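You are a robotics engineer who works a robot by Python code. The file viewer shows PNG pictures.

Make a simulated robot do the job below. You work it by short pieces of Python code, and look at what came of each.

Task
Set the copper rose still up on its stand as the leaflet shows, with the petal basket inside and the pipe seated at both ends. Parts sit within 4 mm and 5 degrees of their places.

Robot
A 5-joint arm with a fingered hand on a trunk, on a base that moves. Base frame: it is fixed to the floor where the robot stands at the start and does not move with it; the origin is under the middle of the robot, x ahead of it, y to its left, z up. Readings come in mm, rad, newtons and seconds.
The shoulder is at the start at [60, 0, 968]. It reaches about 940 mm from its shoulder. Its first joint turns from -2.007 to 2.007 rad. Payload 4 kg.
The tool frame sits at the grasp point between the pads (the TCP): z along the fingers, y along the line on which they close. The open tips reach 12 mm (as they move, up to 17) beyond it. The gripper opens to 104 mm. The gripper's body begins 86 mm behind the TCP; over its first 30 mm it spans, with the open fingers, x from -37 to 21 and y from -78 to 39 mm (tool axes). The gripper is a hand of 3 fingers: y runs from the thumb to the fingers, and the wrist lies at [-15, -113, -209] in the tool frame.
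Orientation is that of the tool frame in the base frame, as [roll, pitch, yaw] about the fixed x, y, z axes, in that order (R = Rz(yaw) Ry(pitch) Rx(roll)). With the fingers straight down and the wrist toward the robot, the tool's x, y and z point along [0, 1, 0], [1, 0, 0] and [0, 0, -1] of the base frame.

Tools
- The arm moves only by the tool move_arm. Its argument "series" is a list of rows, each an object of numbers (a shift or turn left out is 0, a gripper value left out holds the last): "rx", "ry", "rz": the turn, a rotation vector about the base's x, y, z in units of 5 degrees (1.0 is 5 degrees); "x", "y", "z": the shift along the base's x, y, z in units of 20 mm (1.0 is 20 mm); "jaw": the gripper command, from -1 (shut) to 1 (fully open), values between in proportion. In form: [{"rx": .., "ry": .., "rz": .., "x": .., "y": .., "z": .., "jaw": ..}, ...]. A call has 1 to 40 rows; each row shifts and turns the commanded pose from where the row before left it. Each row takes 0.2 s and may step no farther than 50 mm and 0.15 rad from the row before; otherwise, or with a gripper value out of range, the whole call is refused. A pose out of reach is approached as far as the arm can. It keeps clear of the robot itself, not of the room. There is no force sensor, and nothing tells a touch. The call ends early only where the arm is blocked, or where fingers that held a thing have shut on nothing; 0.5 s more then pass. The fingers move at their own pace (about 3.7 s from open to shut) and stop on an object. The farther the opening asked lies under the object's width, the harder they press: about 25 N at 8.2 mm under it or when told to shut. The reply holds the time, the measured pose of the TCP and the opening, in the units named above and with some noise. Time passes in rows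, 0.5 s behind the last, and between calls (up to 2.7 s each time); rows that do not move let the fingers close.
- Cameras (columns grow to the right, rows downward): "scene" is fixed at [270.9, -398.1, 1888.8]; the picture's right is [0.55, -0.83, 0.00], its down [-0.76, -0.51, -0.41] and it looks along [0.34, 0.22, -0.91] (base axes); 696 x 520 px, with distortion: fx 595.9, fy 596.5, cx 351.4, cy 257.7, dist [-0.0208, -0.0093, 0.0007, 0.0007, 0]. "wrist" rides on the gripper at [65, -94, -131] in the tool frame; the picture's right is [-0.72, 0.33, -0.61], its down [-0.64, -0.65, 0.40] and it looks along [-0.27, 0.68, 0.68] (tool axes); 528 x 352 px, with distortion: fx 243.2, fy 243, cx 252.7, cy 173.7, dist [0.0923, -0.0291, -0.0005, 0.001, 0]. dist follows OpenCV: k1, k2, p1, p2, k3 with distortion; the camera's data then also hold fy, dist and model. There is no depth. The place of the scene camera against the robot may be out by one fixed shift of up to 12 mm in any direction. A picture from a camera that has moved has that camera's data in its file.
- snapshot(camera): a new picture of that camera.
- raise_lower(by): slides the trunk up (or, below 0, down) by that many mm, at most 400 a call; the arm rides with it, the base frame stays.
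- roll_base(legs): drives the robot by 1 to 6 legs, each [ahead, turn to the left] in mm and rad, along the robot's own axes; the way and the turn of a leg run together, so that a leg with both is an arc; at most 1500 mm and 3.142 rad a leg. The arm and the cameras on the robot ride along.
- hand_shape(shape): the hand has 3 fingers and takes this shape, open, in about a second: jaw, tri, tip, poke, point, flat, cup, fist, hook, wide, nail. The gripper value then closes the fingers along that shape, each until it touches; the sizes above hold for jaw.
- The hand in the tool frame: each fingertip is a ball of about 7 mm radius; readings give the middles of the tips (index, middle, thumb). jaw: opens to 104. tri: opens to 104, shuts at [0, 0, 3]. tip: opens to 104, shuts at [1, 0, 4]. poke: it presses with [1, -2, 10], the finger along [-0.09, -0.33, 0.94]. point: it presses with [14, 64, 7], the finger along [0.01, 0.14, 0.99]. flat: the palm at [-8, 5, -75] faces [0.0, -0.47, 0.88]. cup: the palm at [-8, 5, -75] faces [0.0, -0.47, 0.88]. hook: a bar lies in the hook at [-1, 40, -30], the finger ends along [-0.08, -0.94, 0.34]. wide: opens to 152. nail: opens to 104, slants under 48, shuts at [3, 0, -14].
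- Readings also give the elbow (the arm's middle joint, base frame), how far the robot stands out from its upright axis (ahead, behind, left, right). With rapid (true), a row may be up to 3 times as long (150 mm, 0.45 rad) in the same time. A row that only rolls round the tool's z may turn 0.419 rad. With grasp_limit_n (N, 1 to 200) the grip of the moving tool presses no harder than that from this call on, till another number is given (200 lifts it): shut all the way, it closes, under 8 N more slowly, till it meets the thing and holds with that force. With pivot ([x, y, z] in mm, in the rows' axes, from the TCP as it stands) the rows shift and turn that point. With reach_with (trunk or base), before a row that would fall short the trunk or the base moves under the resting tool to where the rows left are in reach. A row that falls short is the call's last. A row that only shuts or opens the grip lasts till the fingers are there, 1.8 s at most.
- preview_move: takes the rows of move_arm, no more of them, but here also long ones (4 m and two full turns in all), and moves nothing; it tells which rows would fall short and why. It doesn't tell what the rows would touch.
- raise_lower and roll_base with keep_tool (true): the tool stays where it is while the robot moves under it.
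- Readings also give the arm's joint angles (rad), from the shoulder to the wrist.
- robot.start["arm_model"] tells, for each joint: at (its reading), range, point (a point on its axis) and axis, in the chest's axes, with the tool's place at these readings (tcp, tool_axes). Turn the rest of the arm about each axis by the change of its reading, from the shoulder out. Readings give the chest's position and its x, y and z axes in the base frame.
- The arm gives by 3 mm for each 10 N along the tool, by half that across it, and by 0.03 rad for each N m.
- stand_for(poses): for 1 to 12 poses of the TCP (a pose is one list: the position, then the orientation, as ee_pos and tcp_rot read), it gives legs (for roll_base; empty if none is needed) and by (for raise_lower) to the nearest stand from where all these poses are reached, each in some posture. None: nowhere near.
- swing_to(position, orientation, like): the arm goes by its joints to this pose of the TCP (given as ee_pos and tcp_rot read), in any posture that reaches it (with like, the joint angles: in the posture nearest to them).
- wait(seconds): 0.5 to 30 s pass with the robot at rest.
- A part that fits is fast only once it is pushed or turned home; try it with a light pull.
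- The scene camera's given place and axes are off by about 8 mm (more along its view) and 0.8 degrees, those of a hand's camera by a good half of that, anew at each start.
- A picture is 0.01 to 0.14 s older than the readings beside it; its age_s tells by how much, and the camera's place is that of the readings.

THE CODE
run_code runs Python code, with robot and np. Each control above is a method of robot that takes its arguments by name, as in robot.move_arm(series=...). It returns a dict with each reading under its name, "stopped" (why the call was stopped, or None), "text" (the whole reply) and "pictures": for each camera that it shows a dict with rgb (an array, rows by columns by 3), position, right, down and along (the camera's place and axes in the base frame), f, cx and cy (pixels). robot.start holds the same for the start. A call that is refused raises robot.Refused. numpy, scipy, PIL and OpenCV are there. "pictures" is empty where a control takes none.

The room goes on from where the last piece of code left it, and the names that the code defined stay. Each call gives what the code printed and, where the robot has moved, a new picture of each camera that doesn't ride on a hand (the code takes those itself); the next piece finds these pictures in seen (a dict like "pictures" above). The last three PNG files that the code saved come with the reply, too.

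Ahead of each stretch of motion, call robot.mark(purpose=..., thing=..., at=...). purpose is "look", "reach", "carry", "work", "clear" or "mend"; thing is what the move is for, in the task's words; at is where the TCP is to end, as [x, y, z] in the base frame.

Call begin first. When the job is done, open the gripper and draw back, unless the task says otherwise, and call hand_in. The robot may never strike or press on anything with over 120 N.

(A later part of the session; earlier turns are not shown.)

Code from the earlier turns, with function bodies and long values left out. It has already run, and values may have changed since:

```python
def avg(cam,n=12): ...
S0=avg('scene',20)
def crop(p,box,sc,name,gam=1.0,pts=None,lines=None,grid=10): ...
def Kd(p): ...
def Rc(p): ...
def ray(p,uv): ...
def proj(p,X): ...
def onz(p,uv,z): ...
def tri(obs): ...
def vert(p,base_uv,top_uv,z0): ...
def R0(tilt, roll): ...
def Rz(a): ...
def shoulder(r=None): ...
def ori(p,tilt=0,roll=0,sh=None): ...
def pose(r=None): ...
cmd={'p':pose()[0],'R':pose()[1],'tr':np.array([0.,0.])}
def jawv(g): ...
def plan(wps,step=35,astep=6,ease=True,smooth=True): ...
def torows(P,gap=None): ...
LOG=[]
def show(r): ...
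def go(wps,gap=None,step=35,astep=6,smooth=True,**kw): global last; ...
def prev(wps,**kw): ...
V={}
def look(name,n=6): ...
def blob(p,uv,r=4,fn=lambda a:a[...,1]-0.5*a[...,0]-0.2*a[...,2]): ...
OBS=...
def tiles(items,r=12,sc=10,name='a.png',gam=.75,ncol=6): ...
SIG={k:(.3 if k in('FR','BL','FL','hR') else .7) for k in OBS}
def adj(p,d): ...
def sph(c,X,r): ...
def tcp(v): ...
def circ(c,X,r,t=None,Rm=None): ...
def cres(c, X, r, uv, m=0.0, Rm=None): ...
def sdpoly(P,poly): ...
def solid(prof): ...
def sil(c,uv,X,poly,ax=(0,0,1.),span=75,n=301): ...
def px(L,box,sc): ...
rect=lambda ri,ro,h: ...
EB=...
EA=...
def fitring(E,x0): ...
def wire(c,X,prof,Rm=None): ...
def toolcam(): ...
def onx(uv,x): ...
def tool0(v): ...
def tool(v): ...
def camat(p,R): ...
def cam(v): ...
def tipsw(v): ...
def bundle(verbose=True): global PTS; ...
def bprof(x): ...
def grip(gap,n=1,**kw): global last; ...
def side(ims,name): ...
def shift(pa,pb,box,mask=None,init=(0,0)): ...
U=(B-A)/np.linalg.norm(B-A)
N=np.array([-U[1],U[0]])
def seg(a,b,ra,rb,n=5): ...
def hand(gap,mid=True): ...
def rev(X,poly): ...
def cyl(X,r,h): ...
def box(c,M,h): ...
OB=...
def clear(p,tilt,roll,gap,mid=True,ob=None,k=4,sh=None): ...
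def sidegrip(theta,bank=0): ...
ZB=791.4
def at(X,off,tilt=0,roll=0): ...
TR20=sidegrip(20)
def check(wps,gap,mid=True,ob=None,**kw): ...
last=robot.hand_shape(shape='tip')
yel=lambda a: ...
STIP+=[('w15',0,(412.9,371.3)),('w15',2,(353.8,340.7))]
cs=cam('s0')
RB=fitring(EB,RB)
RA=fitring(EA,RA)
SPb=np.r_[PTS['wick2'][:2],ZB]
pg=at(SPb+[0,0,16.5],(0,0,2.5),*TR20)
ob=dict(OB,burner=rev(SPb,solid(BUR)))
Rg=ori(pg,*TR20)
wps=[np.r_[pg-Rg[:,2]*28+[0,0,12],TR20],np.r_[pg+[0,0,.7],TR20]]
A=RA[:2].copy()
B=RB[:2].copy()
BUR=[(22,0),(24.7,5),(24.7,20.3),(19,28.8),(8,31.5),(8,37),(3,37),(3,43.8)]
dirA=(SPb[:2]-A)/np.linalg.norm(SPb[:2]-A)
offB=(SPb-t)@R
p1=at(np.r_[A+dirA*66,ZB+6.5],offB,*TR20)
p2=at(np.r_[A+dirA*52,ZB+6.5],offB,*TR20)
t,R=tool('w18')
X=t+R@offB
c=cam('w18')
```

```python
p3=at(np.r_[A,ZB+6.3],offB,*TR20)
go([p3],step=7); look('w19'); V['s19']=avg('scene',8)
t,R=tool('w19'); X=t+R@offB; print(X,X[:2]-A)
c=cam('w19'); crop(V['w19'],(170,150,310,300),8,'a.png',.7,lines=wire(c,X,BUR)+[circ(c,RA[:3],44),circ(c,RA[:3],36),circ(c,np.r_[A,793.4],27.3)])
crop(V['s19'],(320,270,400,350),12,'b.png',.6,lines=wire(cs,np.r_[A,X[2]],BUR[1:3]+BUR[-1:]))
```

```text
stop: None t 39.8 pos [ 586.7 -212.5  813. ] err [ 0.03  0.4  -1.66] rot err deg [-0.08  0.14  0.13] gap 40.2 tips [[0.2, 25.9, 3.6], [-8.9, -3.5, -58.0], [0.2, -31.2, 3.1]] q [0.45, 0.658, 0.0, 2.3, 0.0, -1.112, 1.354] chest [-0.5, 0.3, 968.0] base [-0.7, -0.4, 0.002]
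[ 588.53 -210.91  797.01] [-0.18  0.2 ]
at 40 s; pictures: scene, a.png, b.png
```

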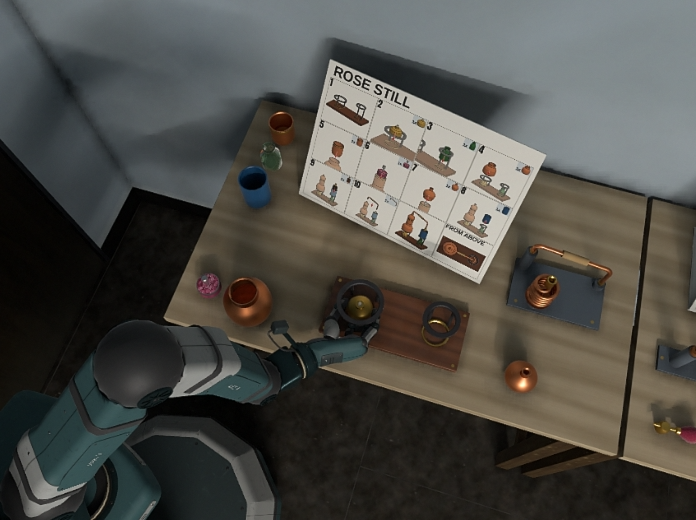

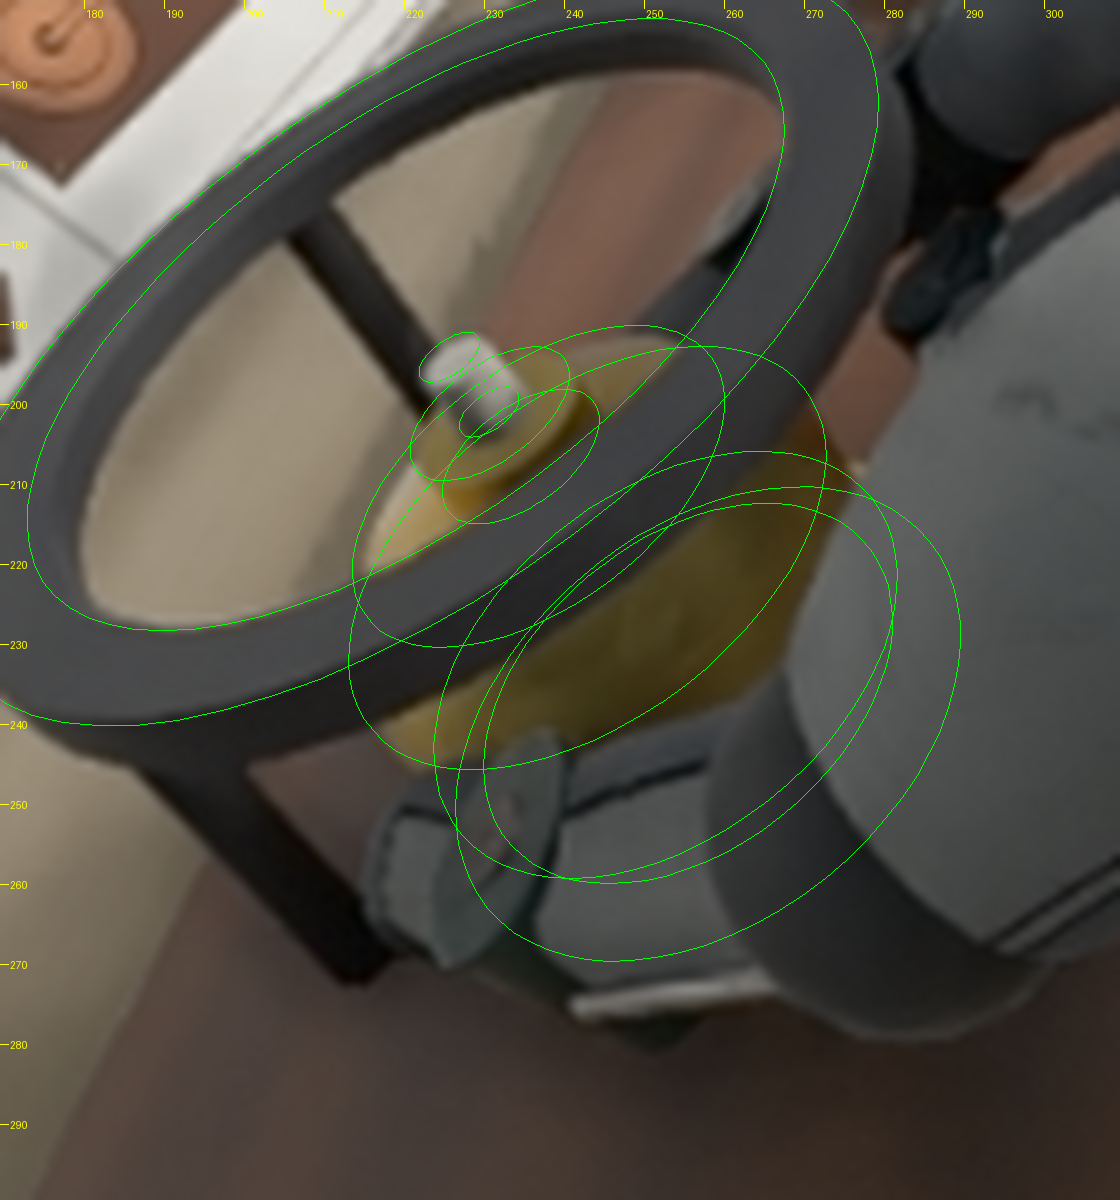

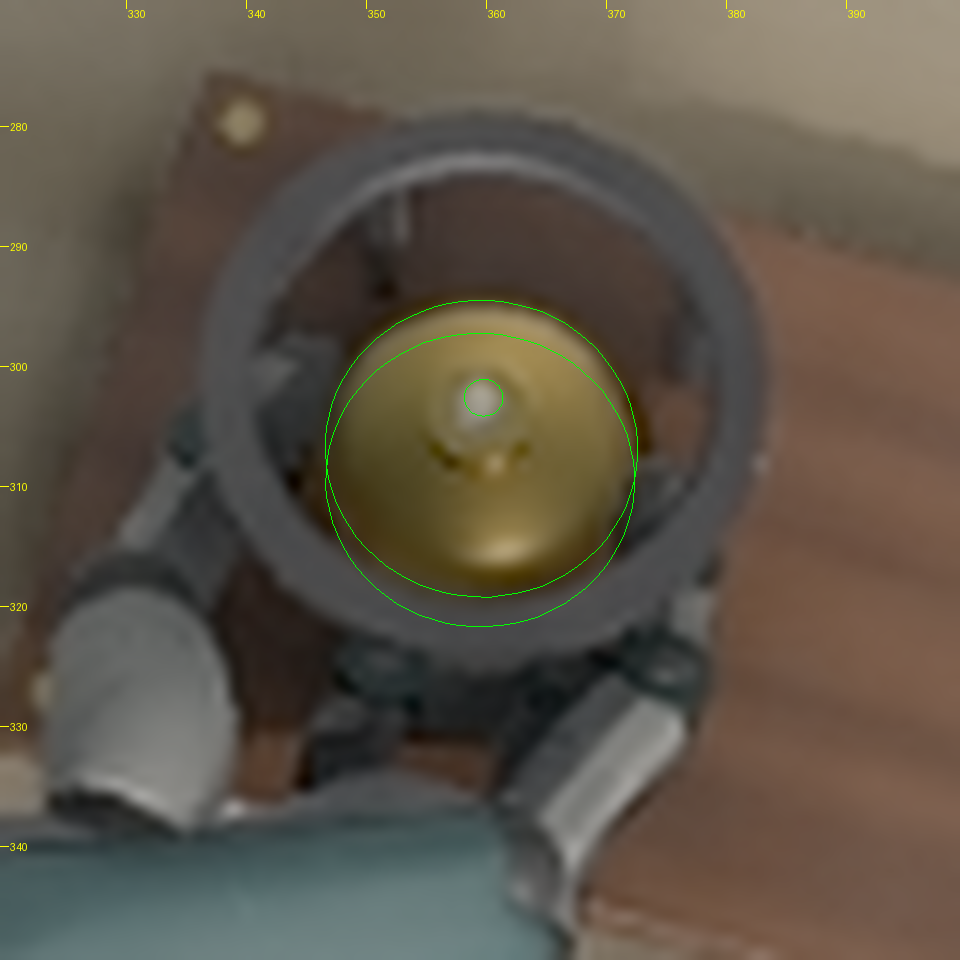

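```python
go([p3-[0,0,5.8]],step=4)
robot.mark(purpose='clear',thing='burner',at=[525,-225,835])
grip(62); V['s20']=avg('scene',8)
print('flask',tri([(cs,(268,146.7)),(cam('w3'),(256.3,57.3)),(cam('w4'),(282,84.3))]))
crop(V['s20'],(320,270,400,350),8,'b.png',.6,lines=wire(cs,np.r_[A,ZB],BUR[1:3]+BUR[-1:]))
crop(V['w4'],(210,38,310,180),9,'a.png',.7)
```

```text
stop: None t 40.7 pos [ 586.3 -211.5  807.5] err [-0.37  1.4  -1.36] rot err deg [-0.06  0.03  0.19] gap 40.2 tips [[0.2, 25.9, 3.6], [-8.9, -3.5, -58.0], [0.2, -31.2, 3.1]] q [0.45, 0.677, 0.0, 2.293, 0.0, -1.124, 1.354] chest [-0.6, 0.3, 968.0] base [-0.7, -0.4, 0.002]
stop: None t 42.0 pos [ 586.4 -211.3  807.4] err [-0.27  1.6  -1.46] rot err deg [-0.06  0.03  0.19] gap 66.5 tips [[0.1, 39.2, 3.8], [-9.9, -3.7, -48.4], [-0.1, -39.0, 3.0]] q [0.449, 0.677, 0.0, 2.293, 0.0, -1.124, 1.354] chest [-0.6, 0.3, 968.0] base [-0.7, -0.4, 0.002]
flask (array([774.26, 135.18, 842.26]), [array([0.1, 0.2]), array([0.1, 0.4]), array([-0.1, -1. ])])
at 42 s; pictures: scene, b.png, a.png
```

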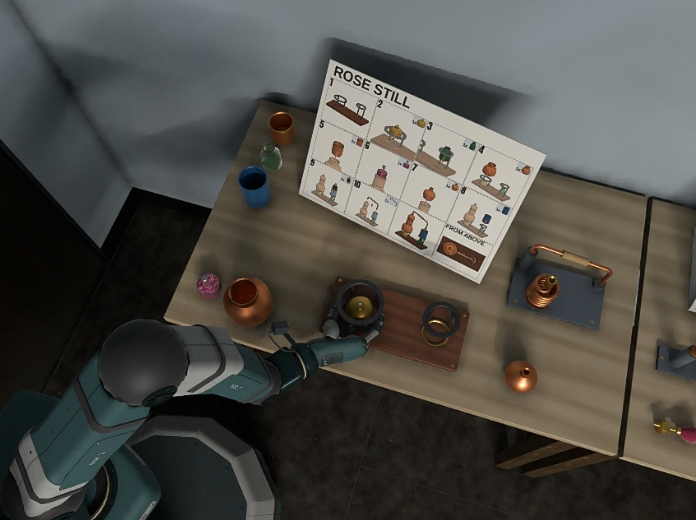

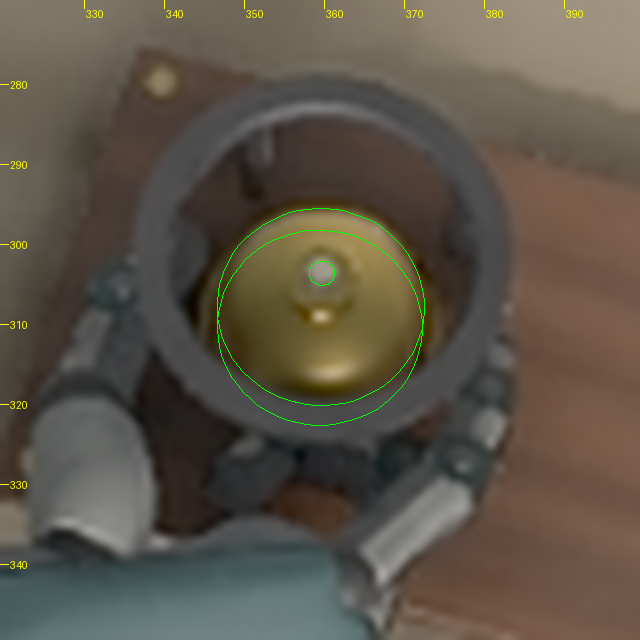

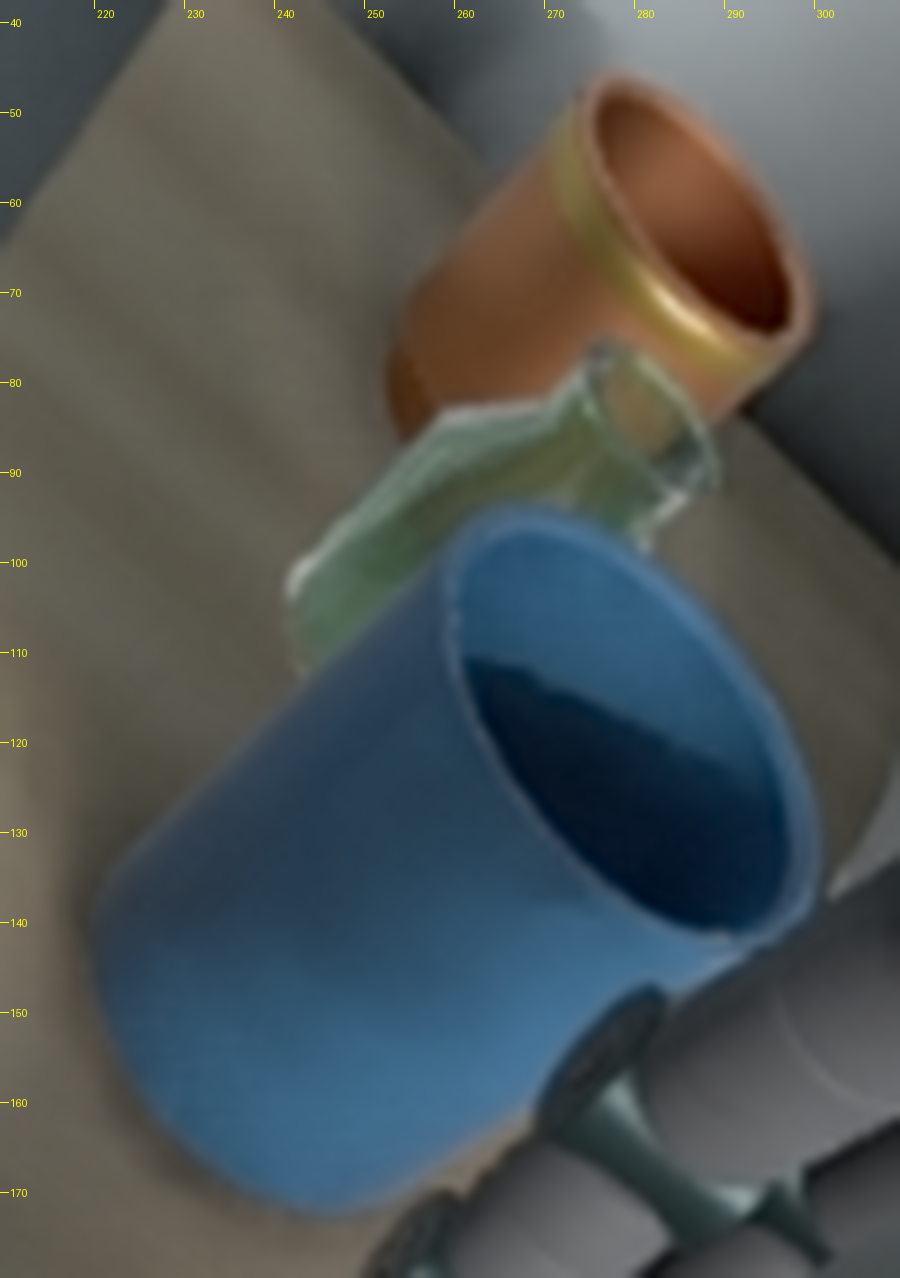

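```python
ZT=778.3
FL=[(19,0),(21.5,3),(21.5,38),(11.5,52),(11.5,60),(13,62),(13,64)]; Xf=np.array([774.3,135.2,ZT])
TUB=[(23,0),(24.5,5),(30,6),(30,78.4)]; Xt=np.r_[PTS['tub'][:2],ZT]
COL=[(20,0),(22.5,10),(26.5,12),(26.5,57.5)]; Xc=np.r_[PTS['col'][:2],ZT]
c=cam('w4'); crop(V['w4'],(210,38,310,180),9,'a.png',.7,lines=wire(c,Xf,FL)+wire(c,Xt,TUB)+wire(c,Xc,COL))
OB.update(tub=cyl(Xt,30,78.4),col=cyl(Xc,27,58),burner=rev(np.r_[A,ZB],solid(BUR)),basket=rev(np.r_[PTS['knob'][:2],ZT],solid([(23,0),(23,30),(7,30),(7,59)])))
res=[]
for tilt in range(-20,70,6):
  for roll in range(-120,121,8):
    r0=R0(tilt,roll)
    if abs(r0[2,1])>.35 or r0[2,2]>-.1: continue
    for h,g in((20,48),(33,48),(57,28)):
        a=clear(at(Xf+[0,0,h],(0,0,3),tilt,roll),tilt,roll,g,False,k=1)[0]; b=clear(at(np.r_[B,ZB+h+4],(0,0,3),tilt,roll),tilt,roll,g,False,k=1)[0]
        res.append((min(a[0],b[0]),tilt,roll,h,a,b))
for r_ in sorted(res)[::-1][:6]: print(r_)
print()
SPf=np.r_[A+U*78-N*34,ZB]
print('set down',clear(at(SPf+[0,0,57],(-1.5,0,3.5)),0,0,36))
for th in(10,15,20,25,30,35):
    tr=sidegrip(th)
    for h in(24,):
        print(th,h,clear(at(SPf+[0,0,h],(0,0,2.5),*tr),*tr,56,k=3),clear(at(np.r_[B,ZB+h+7],(0,0,2.5),*tr),*tr,38,k=2),clear(at(np.r_[B,ZB+h],(0,0,2.5),*tr),*tr,54,k=3))
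```

```text
(-3.2, 10, 64, 20, (-3.2, 'thenar', 'tub'), (-2.3, 'thenar', 'ringB'))
(-3.5, 22, -56, 57, (-0.2, 'thumb', 'tub'), (-3.5, 'thumb', 'ringB'))
(-3.7, 22, 16, 57, (-0.2, 'thumb', 'tub'), (-3.7, 'index', 'ringB'))
(-3.9, 22, -48, 57, (-0.5, 'thumb', 'tub'), (-3.9, 'index', 'ringB'))
(-4.1, 10, 72, 33, (-3.8, 'thenar', 'tub'), (-4.1, 'thenar', 'ringB'))
(-4.2, 16, -32, 33, (-3.7, 'thumb', 'tub'), (-4.2, 'thenar', 'ringB'))

set down [(-3.0, 'middle', 'ringB'), (5.5, 'index', 'ringB'), (25.0, 'index', 'leg2'), (25.1, 'thumb', 'ringA')]
10 24 [(6.2, 'middle', 'board'), (16.9, 'thumb', 'board'), (17.1, 'thumb', 'ringA')] [(6.9, 'thumb', 'leg2'), (8.1, 'middle', 'goldB')] [(3.8, 'middle', 'goldB'), (6.2, 'middle', 'board'), (9.4, 'wrist', 'table')]
15 24 [(6.3, 'middle', 'board'), (15.8, 'thumb', 'ringA'), (16.9, 'thumb', 'board')] [(7.2, 'thumb', 'leg2'), (8.2, 'middle', 'goldB')] [(3.9, 'middle', 'goldB'), (6.3, 'middle', 'board'), (10.3, 'thumb', 'leg2')]
20 24 [(6.5, 'middle', 'board'), (14.5, 'thumb', 'ringA'), (16.9, 'thumb', 'board')] [(7.5, 'thumb', 'leg2'), (8.4, 'middle', 'goldB')] [(4.1, 'middle', 'goldB'), (6.5, 'middle', 'board'), (10.7, 'thumb', 'leg2')]
25 24 [(6.7, 'middle', 'board'), (13.4, 'thumb', 'ringA'), (16.9, 'thumb', 'board')] [(8.0, 'thumb', 'leg2'), (8.7, 'middle', 'goldB')] [(4.4, 'middle', 'goldB'), (6.7, 'middle', 'board'), (11.2, 'thumb', 'leg2')]
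30 24 [(7.1, 'middle', 'board'), (12.4, 'thumb', 'ringA'), (16.9, 'thumb', 'board')] [(8.6, 'thumb', 'leg2'), (9.0, 'middle', 'goldB')] [(4.7, 'middle', 'goldB'), (7.1, 'middle', 'board'), (11.8, 'thumb', 'leg2')]
35 24 [(7.5, 'middle', 'board'), (11.7, 'thumb', 'ringA'), (16.9, 'thumb', 'board')] [(9.3, 'thumb', 'leg2'), (9.5, 'middle', 'goldB')] [(5.1, 'middle', 'goldB'), (7.5, 'middle', 'board'), (12.6, 'thumb', 'leg2')]
at 42 s; pictures: a.png
```

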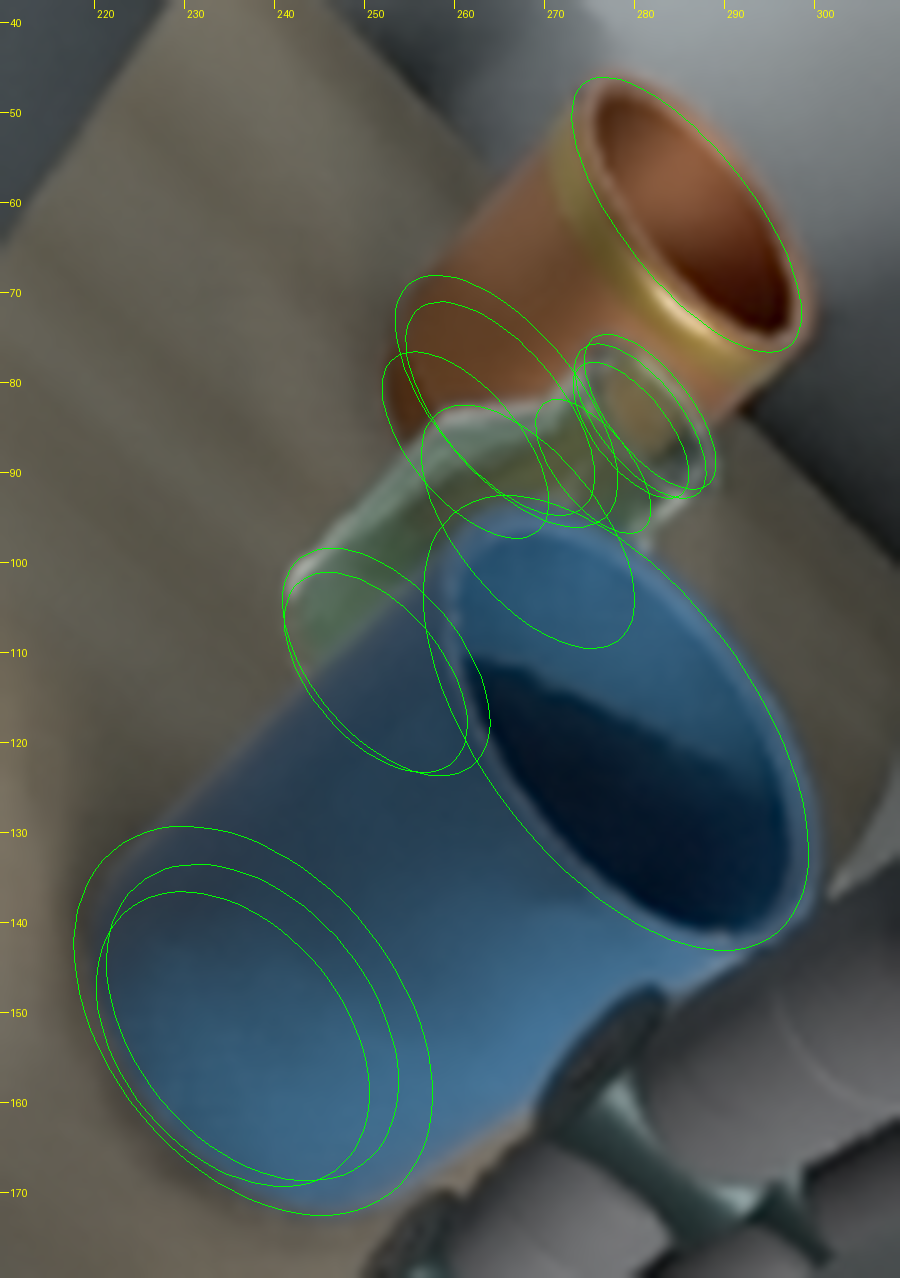

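```python
for u in(62,66,70):
    SPf=np.r_[A+U*u-N*35,ZB]; tr=sidegrip(25)
    print(u,clear(at(SPf+[0,0,57],(-1.5,0,3.5)),0,0,34,k=2),clear(at(SPf+[0,0,26],(0,0,2.5),*tr),*tr,56,k=3))
p=cmd['p']; zt=cmd['R'][:,2]
w1=[np.r_[p-zt*42,TR20],np.r_[p-zt*66+[0,0,22],TR20*.95],np.r_[525,-190,910,TR20*.7],np.r_[560,-100,935,TR20*.35]]
check(w1,64,False)
assert min(clear(q[:3],q[3],q[4],64,False,None,1)[0][0] for q in plan(w1,step=8,astep=2))>2
go(w1,step=28,astep=7.5)
robot.mark(purpose='reach',thing='flask',at=[774,137,839])
last=robot.hand_shape(shape='jaw')
pf=at(Xf+[0,0,57],(-1.5,0,3.5))
w2=[np.r_[660,70,925,TR20*.05],np.r_[750,130,900,0,0],np.r_[pf+[0,0,32],0,0]]
check(w2,60)
assert min(clear(q[:3],q[3],q[4],60,True,None,1)[0][0] for q in plan(w2,step=8,astep=2))>8
go(w2,gap=36,step=30); look('w21'); V['s21']=avg('scene',8)
c=cam('w21'); crop(V['w21'],(60,100,330,352),5,'a.png',.7,lines=wire(c,Xf,FL)+wire(c,Xt,TUB[-1:])+wire(c,Xc,COL[-1:]))
```

```text
62 [(11.8, 'middle', 'ringB'), (15.3, 'thumb', 'ringA')] [(8.2, 'thumb', 'ringA'), (8.5, 'thumb', 'burner'), (8.7, 'middle', 'board')]
66 [(8.0, 'middle', 'ringB'), (17.8, 'index', 'ringB')] [(8.7, 'middle', 'board'), (8.9, 'thumb', 'ringA'), (11.0, 'thumb', 'burner')]
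70 [(4.2, 'middle', 'ringB'), (13.7, 'index', 'ringB')] [(8.7, 'middle', 'board'), (9.8, 'thumb', 'ringA'), (13.8, 'thumb', 'burner')]
(6.7, 'thumb', 'burner') [583.0, -214.0, 809.0, 37.0, 78.0]
(11.2, 'index', 'ringA') [547.0, -222.0, 824.0, 37.0, 78.0]
(13.2, 'thumb', 'ringA') [536.0, -224.0, 834.0, 37.0, 77.0]
(58.0, 'thumb', 'pot') [560.0, -100.0, 935.0, 13.0, 27.0]
Traceback (most recent call last):
  File "code33", line 8, in <module>
    go(w1,step=28,astep=7.5)
    ~~^^^^^^^^^^^^^^^^^^^^^^
  File "code5", line 49, in go
    last=robot.move_arm(series=rows,**kw); cmd.update(p=p,R=R,tr=P[-1,3:].copy()); LOG.append((dict(cmd),last)); show(last); return last
Refused: row 8 steps farther than a row can; nothing moved
at 42 s; pictures: scene
```

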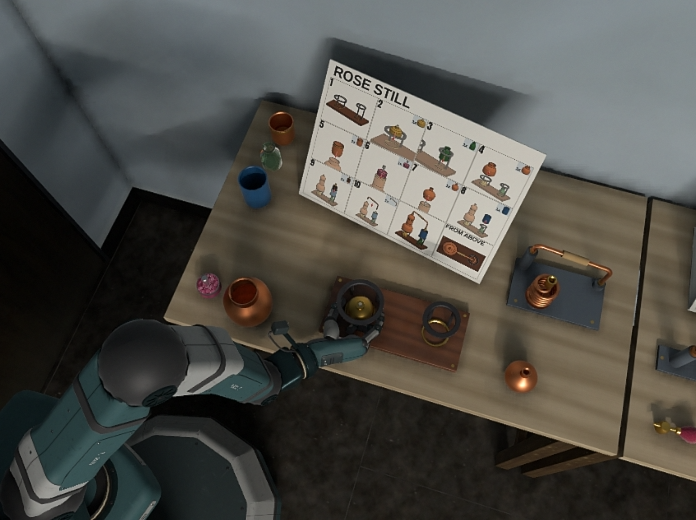

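```python
def go(wps,gap=None,step=35,astep=6.5,smooth=True,**kw):
    global last
    while True:
        P=plan(wps,step,astep,smooth=smooth); rows,p,R=torows(P,gap)
        if max(np.linalg.norm([r['rx'],r['ry'],r['rz']]) for r in rows)*np.radians(5)<.147: break
        astep*=.95; step*=.98
    last=robot.move_arm(series=rows,**kw); cmd.update(p=p,R=R,tr=P[-1,3:].copy()); LOG.append((dict(cmd),last)); show(last); return last
go(w1,step=28,astep=7)
robot.mark(purpose='reach',thing='flask',at=[774,137,839])
last=robot.hand_shape(shape='jaw')
pf=at(Xf+[0,0,57],(-1.5,0,3.5))
w2=[np.r_[660,70,925,TR20*.05],np.r_[750,130,900,0,0],np.r_[pf+[0,0,32],0,0]]
check(w2,60)
assert min(clear(q[:3],q[3],q[4],60,True,None,1)[0][0] for q in plan(w2,step=8,astep=2))>8
go(w2,gap=36,step=30); look('w21'); V['s21']=avg('scene',8)
c=cam('w21'); crop(V['w21'],(60,100,330,352),5,'a.png',.7,lines=wire(c,Xf,FL)+wire(c,Xt,TUB[-1:])+wire(c,Xc,COL[-1:]))
```

```text
stop: None t 45.1 pos [559.7 -99.7 934.7] err [-0.3  0.3 -0.3] rot err deg [ 0.04 -0.    0.03] gap 66.5 tips [[0.1, 39.2, 3.8], [-9.1, -3.3, -46.7], [-0.1, -39.0, 3.0]] q [0.255, 0.035, 0.0, 2.239, 0.0, -0.005, 0.476] chest [-0.6, 0.3, 968.0] base [-0.7, -0.4, 0.002]
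(16.1, 'thumb', 'tub') [774.0, 137.0, 871.0, 0.0, 0.0]
(53.8, 'index', 'tub') [687.0, 93.0, 920.0, 1.0, 2.0]
(56.5, 'thumb', 'pot') [572.0, -66.0, 935.0, 10.0, 22.0]
stop: None t 49.5 pos [774.1 140.1 869.2] err [ 0.05  3.42 -1.6 ] rot err deg [ 0.06  0.34 -0.01] gap 34.7 tips [[5.9, 24.5, 4.2], [-11.2, 24.7, 3.9], [0.4, -25.1, 2.5]] q [-0.171, 0.806, 0.0, 1.143, 0.0, 0.55, 0.002] chest [-0.4, 0.5, 968.0] base [-0.7, -0.4, 0.002]
at 50 s; pictures: scene, a.png
```

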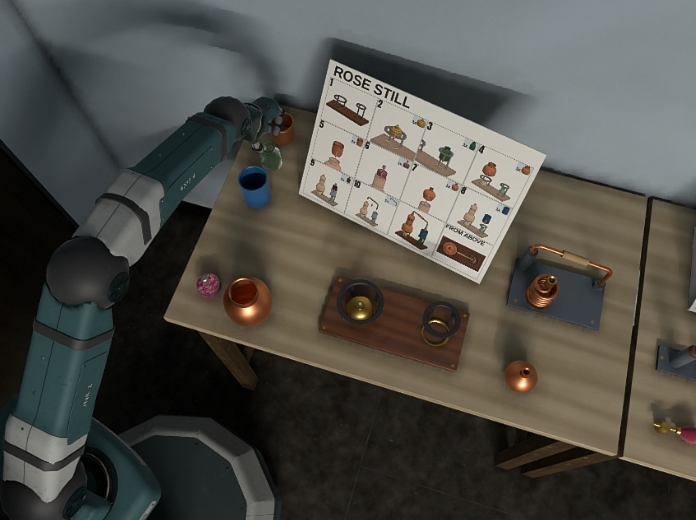

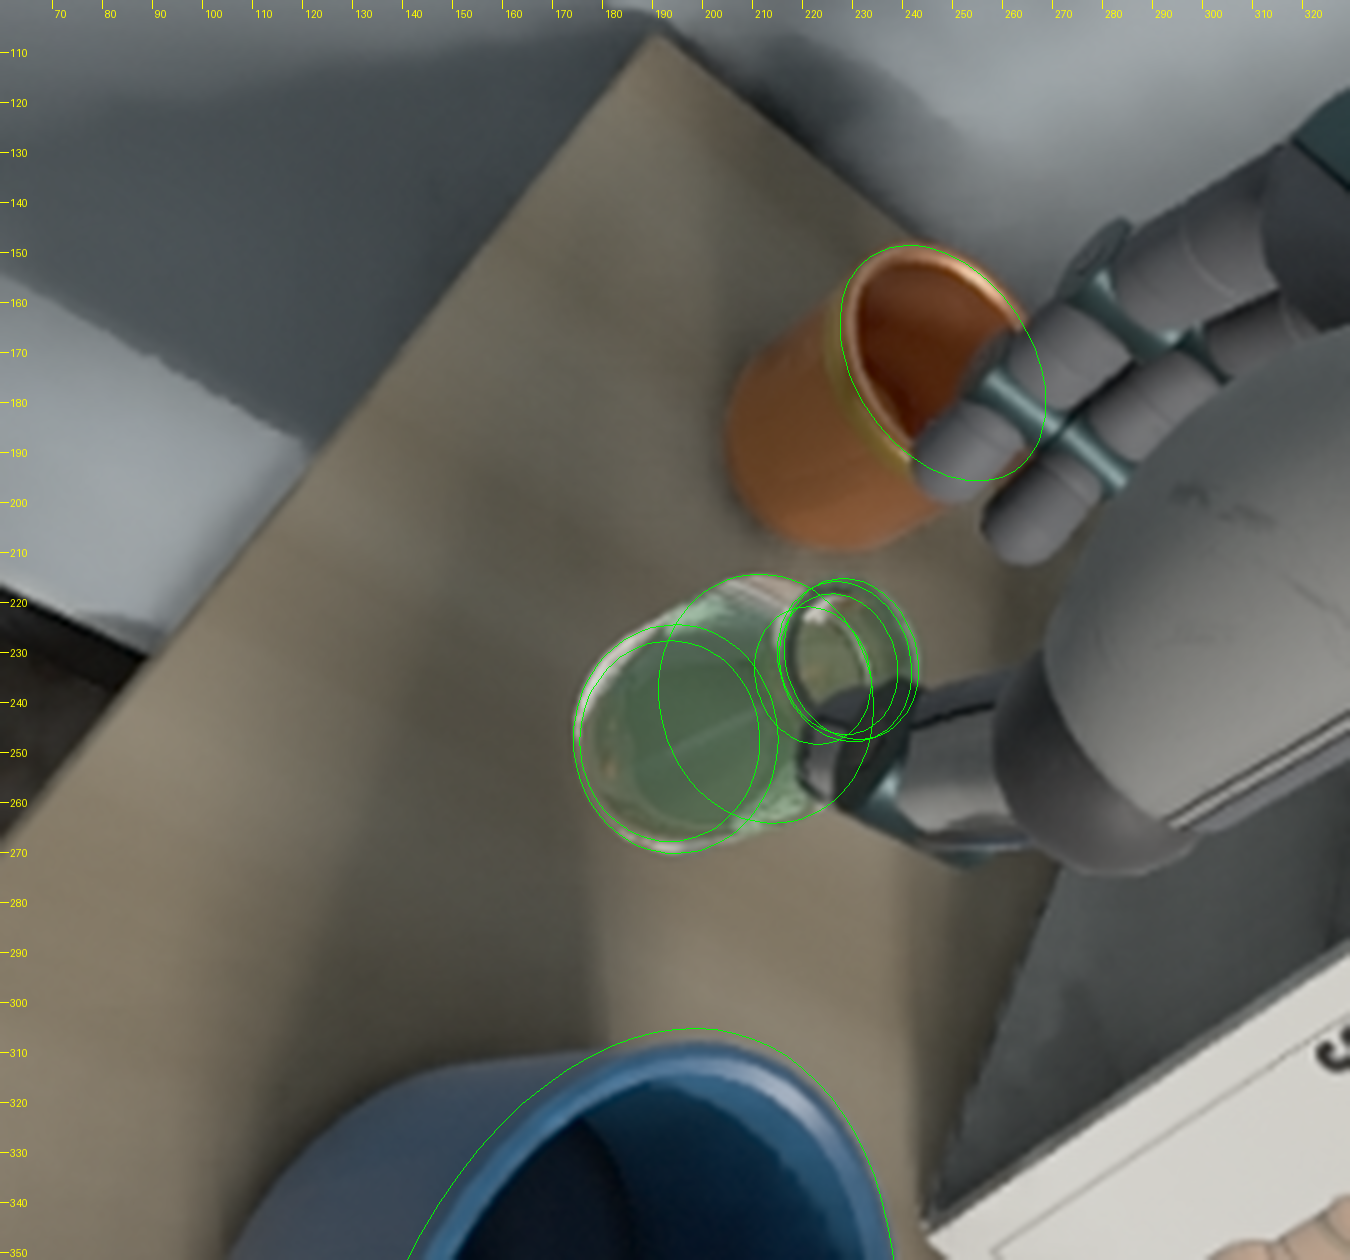

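```python
V['w21'].update(rgbf=avg('wrist',20)['rgbf'])
side([crop(V['w21'],(165,200,255,280),9,None,.8,grid=5),crop(V['w4'],(235,65,300,115),12,None,.8,grid=5)],'a.png')
print(tool('w21')[0], last['ee_pos'], tcp('w21')[0])
```

```text
[774.34 138.78 869.6 ] [774.1, 140.1, 869.2] [774.59 137.46 870.  ]
at 50 s; pictures: a.png
```

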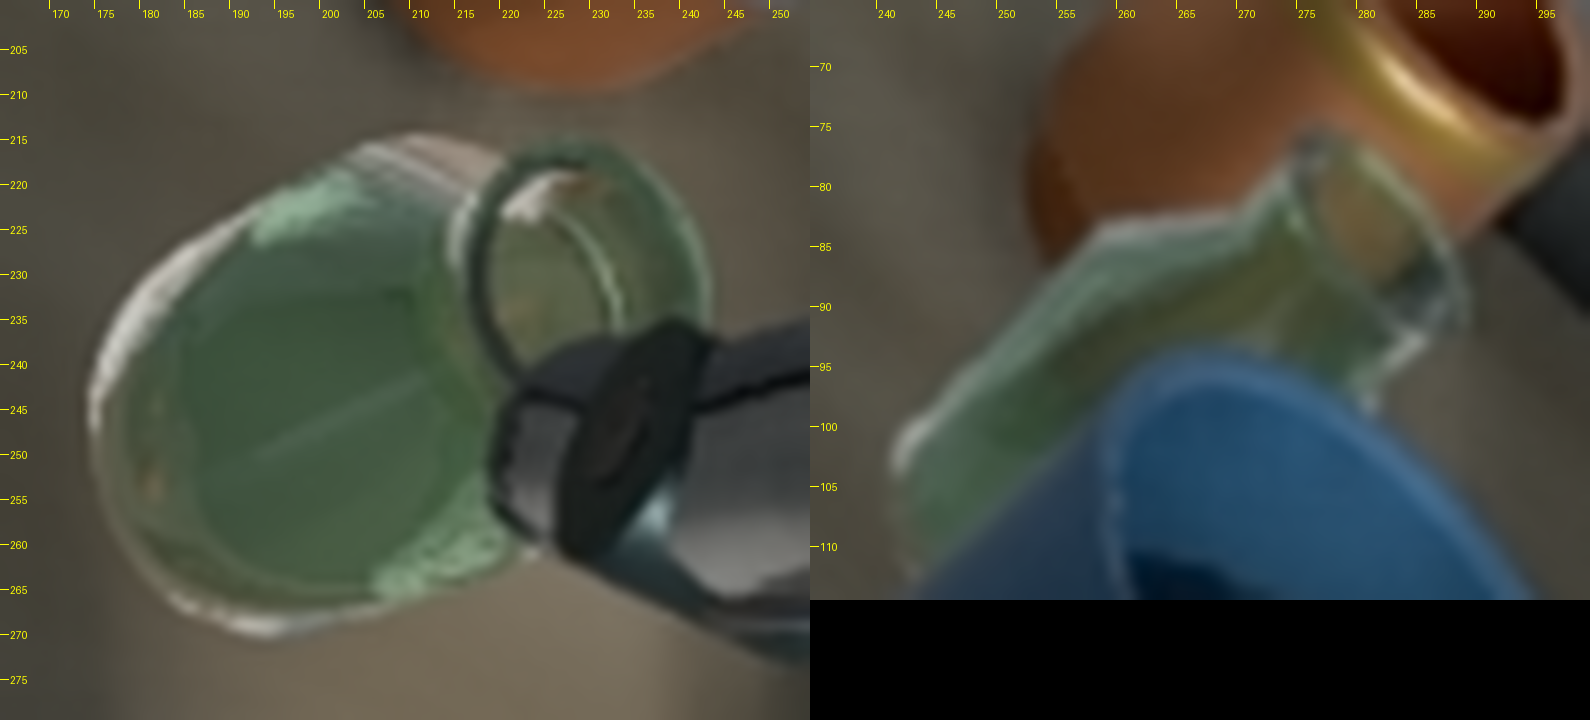

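```python
go([pf+[0,-.8,0]],step=14)
grip(0,grasp_limit_n=10); look('w22')
SPf=np.r_[A+U*65-N*35,ZB]
robot.mark(purpose='carry',thing='flask',at=[*SPf[:2],852])
go([pf+[0,-.8,8]],step=8); look('w23')
t,R=tool('w22'); offF=(Xf-t)@R; print(offF)
side([crop(V[v],(175,165,305,290),6,None,.7,lines=wire(camat(t,R),Xf,[FL[1],FL[-1]])) for v in('w22','w23')],'a.png')
```

```text
stop: None t 50.6 pos [774.7 136.8 837.3] err [ 0.65  0.92 -1.5 ] rot err deg [-0.03  0.2  -0.06] gap 34.7 tips [[5.9, 24.5, 4.2], [-11.2, 24.7, 3.9], [0.4, -25.1, 2.5]] q [-0.168, 0.841, 0.0, 1.173, 0.0, 0.483, 0.0] chest [-0.5, 0.4, 968.0] base [-0.7, -0.4, 0.002]
stop: None t 52.1 pos [774.7 136.8 837.8] err [ 0.65  0.92 -1.  ] rot err deg [-0.07  0.08  0.05] gap 19.4 tips [[6.0, 18.5, 4.3], [-11.7, 15.8, 3.3], [0.0, -16.1, 3.5]] q [-0.168, 0.841, 0.0, 1.175, 0.0, 0.483, 0.0] chest [-0.5, 0.4, 968.0] base [-0.7, -0.4, 0.002]
stop: None t 52.8 pos [773.5 136.7 844.8] err [-0.55  0.82 -2.  ] rot err deg [-0.07  0.08  0.05] gap 18.2 tips [[6.0, 18.5, 4.3], [-11.7, 15.8, 3.3], [0.0, -16.1, 3.5]] q [-0.168, 0.829, 0.0, 1.176, 0.0, 0.494, 0.002] chest [-0.4, 0.4, 968.0] base [-0.7, -0.4, 0.002]
[-1.21 -0.04 60.13]
at 53 s; pictures: scene, a.png
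```

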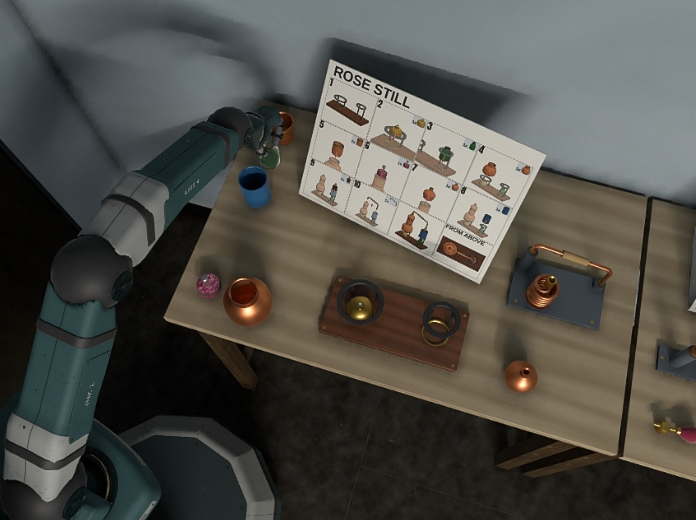

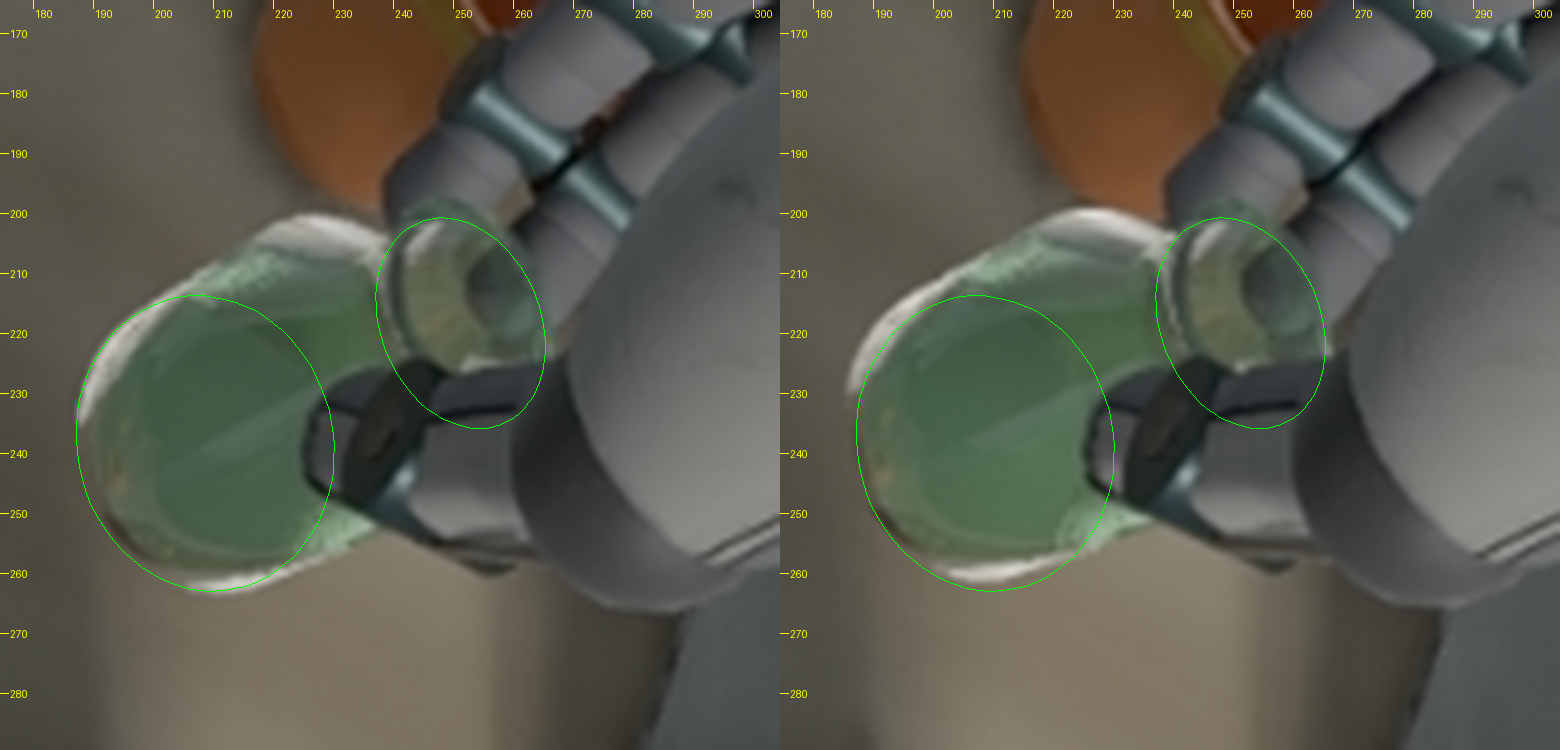

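```python
offF=np.array([0,1.5,60.2]); p=at(SPf,offF)
wps=[pf+[0,-.8,60],(762,130,932),(690,80,938),(600,-120,935),p+[0,25,80],p+[0,0,55],p+[0,0,10]]
check(wps,20)
ob2={k:v for k,v in OB.items() if k not in('table','board')}
def heldclear(wps,off,prof,ob,**kw):
    P=plan(wps,step=6,astep=2,**kw); o={}
    t=np.linspace(0,2*np.pi,25)[:-1]
    for q in P:
        X=q[:3]+ori(q[:3],q[3],q[4])@off; S_=np.concatenate([X+np.c_[r*np.cos(t),r*np.sin(t),z+0*t] for r,z in prof])
        for k,f in ob.items():
            d=f(S_).min()
            if k not in o or d<o[k][0]: o[k]=(round(float(d),1),np.round(q[:3]).tolist())
    return sorted([(v,k) for k,v in o.items()])[:4]
h=heldclear(wps,offF,FL,ob2); print(h); assert h[0][0][0]>5
go(wps,step=32); look('w24')
t,R=tool('w24'); c=cam('w24'); crop(V['w24'],(100,120,320,320),6,'a.png',.7,lines=wire(c,t+R@offF,[FL[1],FL[-1]])+[circ(c,RA[:3],44)]); print(t+R@offF-SPf)
```

```text
(14.3, 'middle', 'ringB') [572.0, -282.0, 862.0, 0.0, 0.0]
(21.6, 'thumb', 'tub') [774.0, 136.0, 851.0, 0.0, 0.0]
(70.0, 'index', 'tub') [706.0, 95.0, 938.0, 0.0, 0.0]
(72.2, 'index', 'ringA') [572.0, -249.0, 932.0, 0.0, 0.0]
(72.9, 'middle', 'ringA') [573.0, -233.0, 933.0, 0.0, 0.0]
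[((8.2, [572.0, -282.0, 906.0]), 'ringA'), ((18.9, [738.0, 116.0, 936.0]), 'tub'), ((22.5, [774.0, 136.0, 892.0]), 'col'), ((24.2, [572.0, -282.0, 862.0]), 'goldA')]
stop: None t 57.3 pos [ 573.2 -282.8  861.7] err [ 1.67 -0.36  0.1 ] rot err deg [-0.07 -0.    0.03] gap 19.1 tips [[6.0, 18.5, 4.3], [-11.7, 15.8, 3.3], [0.0, -16.1, 3.5]] q [0.531, 0.419, 0.0, 1.827, 0.0, 0.248, 0.0] chest [-0.5, 0.2, 968.0] base [-0.7, -0.4, 0.002]
[ 1.18 -0.7  10.09]
at 57 s; pictures: scene, a.png
```

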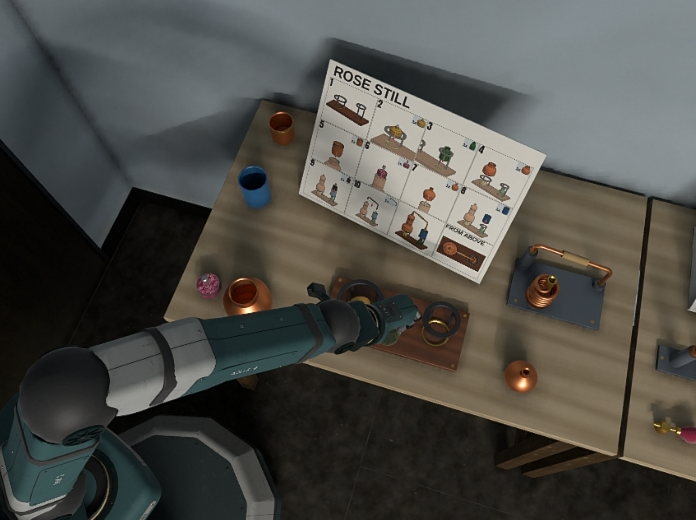

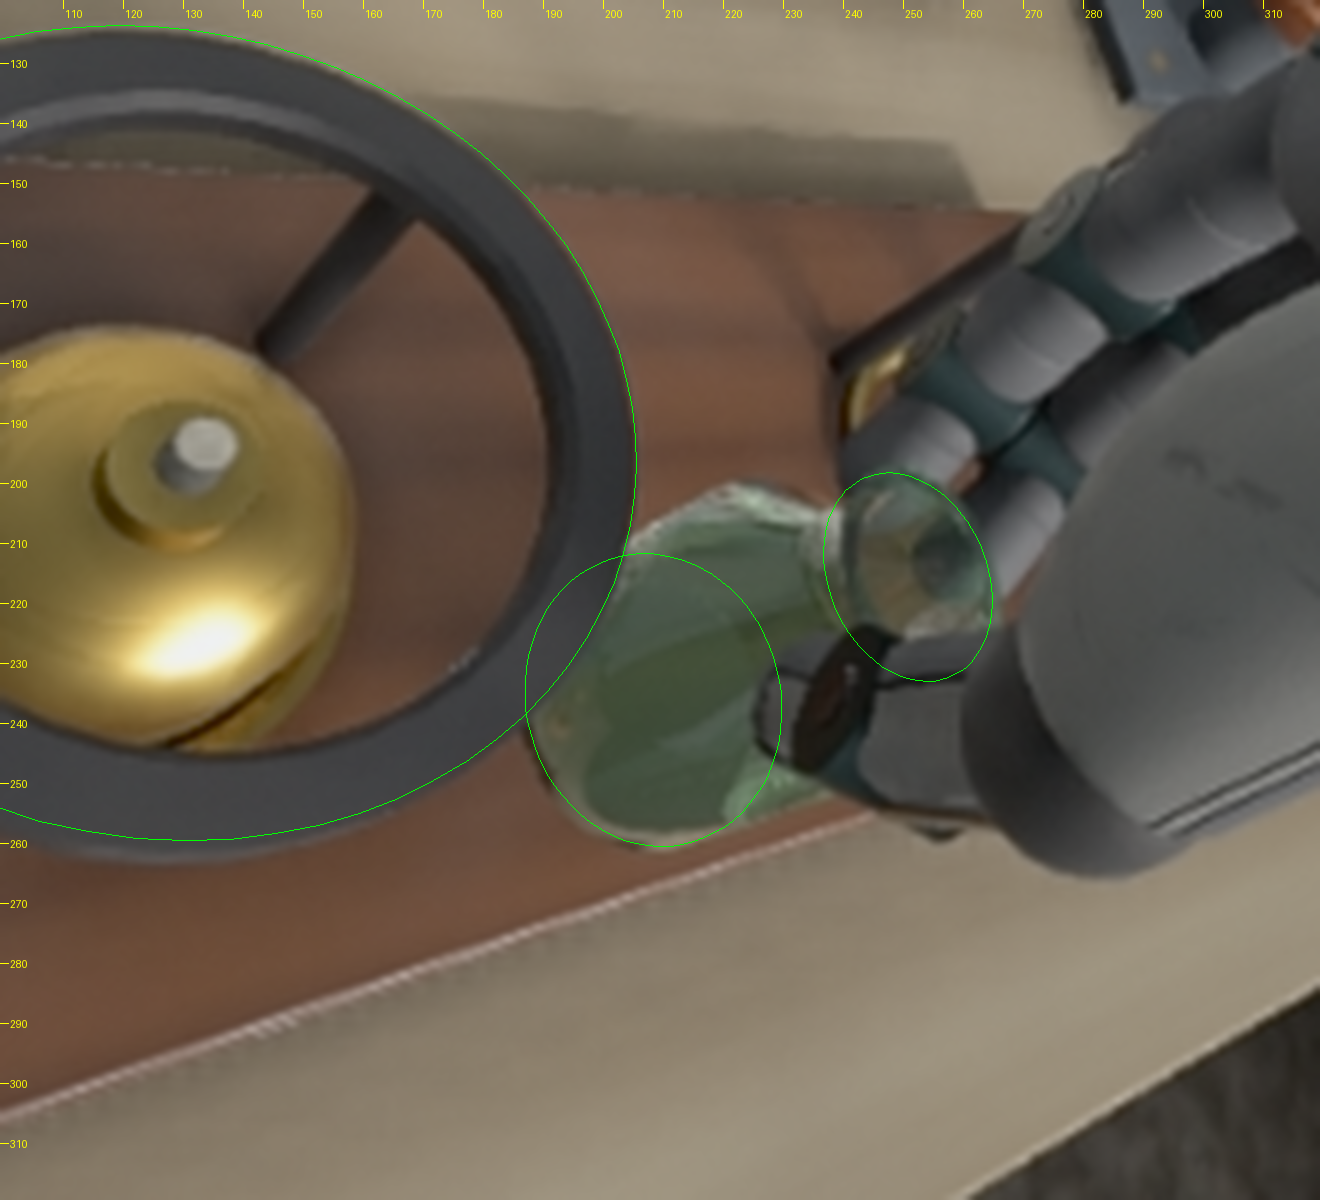

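```python
go([p-[0,0,.3]],step=5); look('w25')
t,R=tool('w25'); SPf=t+R@offF; print(SPf); SPf[2]=ZB
robot.mark(purpose='clear',thing='flask',at=[*(SPf[:2]-N*45),860])
grip(37)
TRF=sidegrip(28); pg=at(SPf+[0,0,25],(-1,0,3),*TRF); Rg=ori(pg,*TRF); zh=np.r_[Rg[:2,2]/np.linalg.norm(Rg[:2,2]),0]
ob=dict(OB,flask=rev(SPf,solid(FL)))
wa=[np.r_[p+[-3,-1,22],TRF*.08]]
wb=[np.r_[p-zh*20+[0,0,30],TRF*.45],np.r_[pg-zh*44+[0,0,32],TRF*.9],np.r_[pg-zh*30+[0,0,10],TRF],np.r_[pg+[0,0,1],TRF]]
def go2(wps,gaps,step=35,astep=6.5,ob=None,minc=3,dry=False,**kw):
    # gaps: function of the row's pose and index -> opening
    global last
    while True:
        P=plan(wps,step,astep); rows,p,R=torows(P)
        if max(np.linalg.norm([r['rx'],r['ry'],r['rz']]) for r in rows)*np.radians(5)<.147: break
        astep*=.95; step*=.98
    cl=[]
    for i,(q,r_) in enumerate(zip(P,rows)):
        g=gaps(i,q); r_['jaw']=jawv(g); cl.append((clear(q[:3],q[3],q[4],g,True,ob,1)[0],i,g))
    print(len(rows),sorted(cl)[:4])
    if dry: return
    assert min(cl)[0][0]>minc
    last=robot.move_arm(series=rows,**kw); cmd.update(p=p,R=R,tr=P[-1,3:].copy()); LOG.append((dict(cmd),last)); show(last)
robot.mark(purpose='reach',thing='flask',at=list(pg))
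go2(wa+wb,lambda i,q:37 if i<3 else 57,step=14,astep=7.5,ob=ob); look('w26'); V['s26']=avg('scene',8)
c=cam('w26'); crop(V['w26'],(160,130,320,310),7,'a.png',.7,lines=wire(c,SPf,[FL[1],FL[2],FL[-1]]))
crop(V['s26'],(340,295,440,385),9,'b.png',.6,lines=[sph(cs,X,7) for X in tipsw('w26')]+wire(cs,SPf,[FL[1],FL[-1]])); print((tipsw('w26')-SPf)@np.array([zh,Rg[:,1],[0,0,1]]).T)
```

```text
stop: None t 58.5 pos [ 573.2 -283.4  851.3] err [ 1.67 -0.96 -0.  ] rot err deg [-0.07 -0.    0.03] gap 19.1 tips [[6.0, 18.5, 4.3], [-11.7, 15.8, 3.3], [0.0, -16.1, 3.5]] q [0.531, 0.431, 0.0, 1.841, 0.0, 0.222, -0.002] chest [-0.5, 0.3, 968.0] base [-0.7, -0.4, 0.002]
[ 573.5  -283.71  790.75]
stop: None t 59.7 pos [ 573.2 -283.4  851.7] err [ 1.67 -0.96  0.4 ] rot err deg [-0.07 -0.    0.03] gap 36.5 tips [[5.7, 26.3, 4.5], [-11.2, 26.7, 3.4], [0.4, -26.9, 3.1]] q [0.531, 0.431, 0.0, 1.841, 0.0, 0.222, -0.002] chest [-0.6, 0.3, 968.0] base [-0.7, -0.4, 0.002]
16 [((3.3, 'index', 'flask'), 0, 37), ((6.8, 'index', 'flask'), 15, 57), ((6.9, 'index', 'flask'), 14, 57), ((9.5, 'index', 'flask'), 1, 37)]
stop: None t 63.4 pos [ 570.8 -284.8  818.3] err [-0.54 -0.8  -1.39] rot err deg [-0.14  0.1  -0.12] gap 55.3 tips [[6.3, 35.9, 4.1], [-10.7, 35.7, 4.2], [-0.7, -36.0, 2.5]] q [0.574, 0.592, 0.0, 2.239, 0.0, -0.876, 1.258] chest [-0.6, 0.3, 968.0] base [-0.7, -0.4, 0.002]
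[[  3.88  36.46  30.81]
 [ -4.04  36.27  15.77]
 [ -0.76 -35.44  25.3 ]]
at 63 s; pictures: scene, a.png, b.png
```

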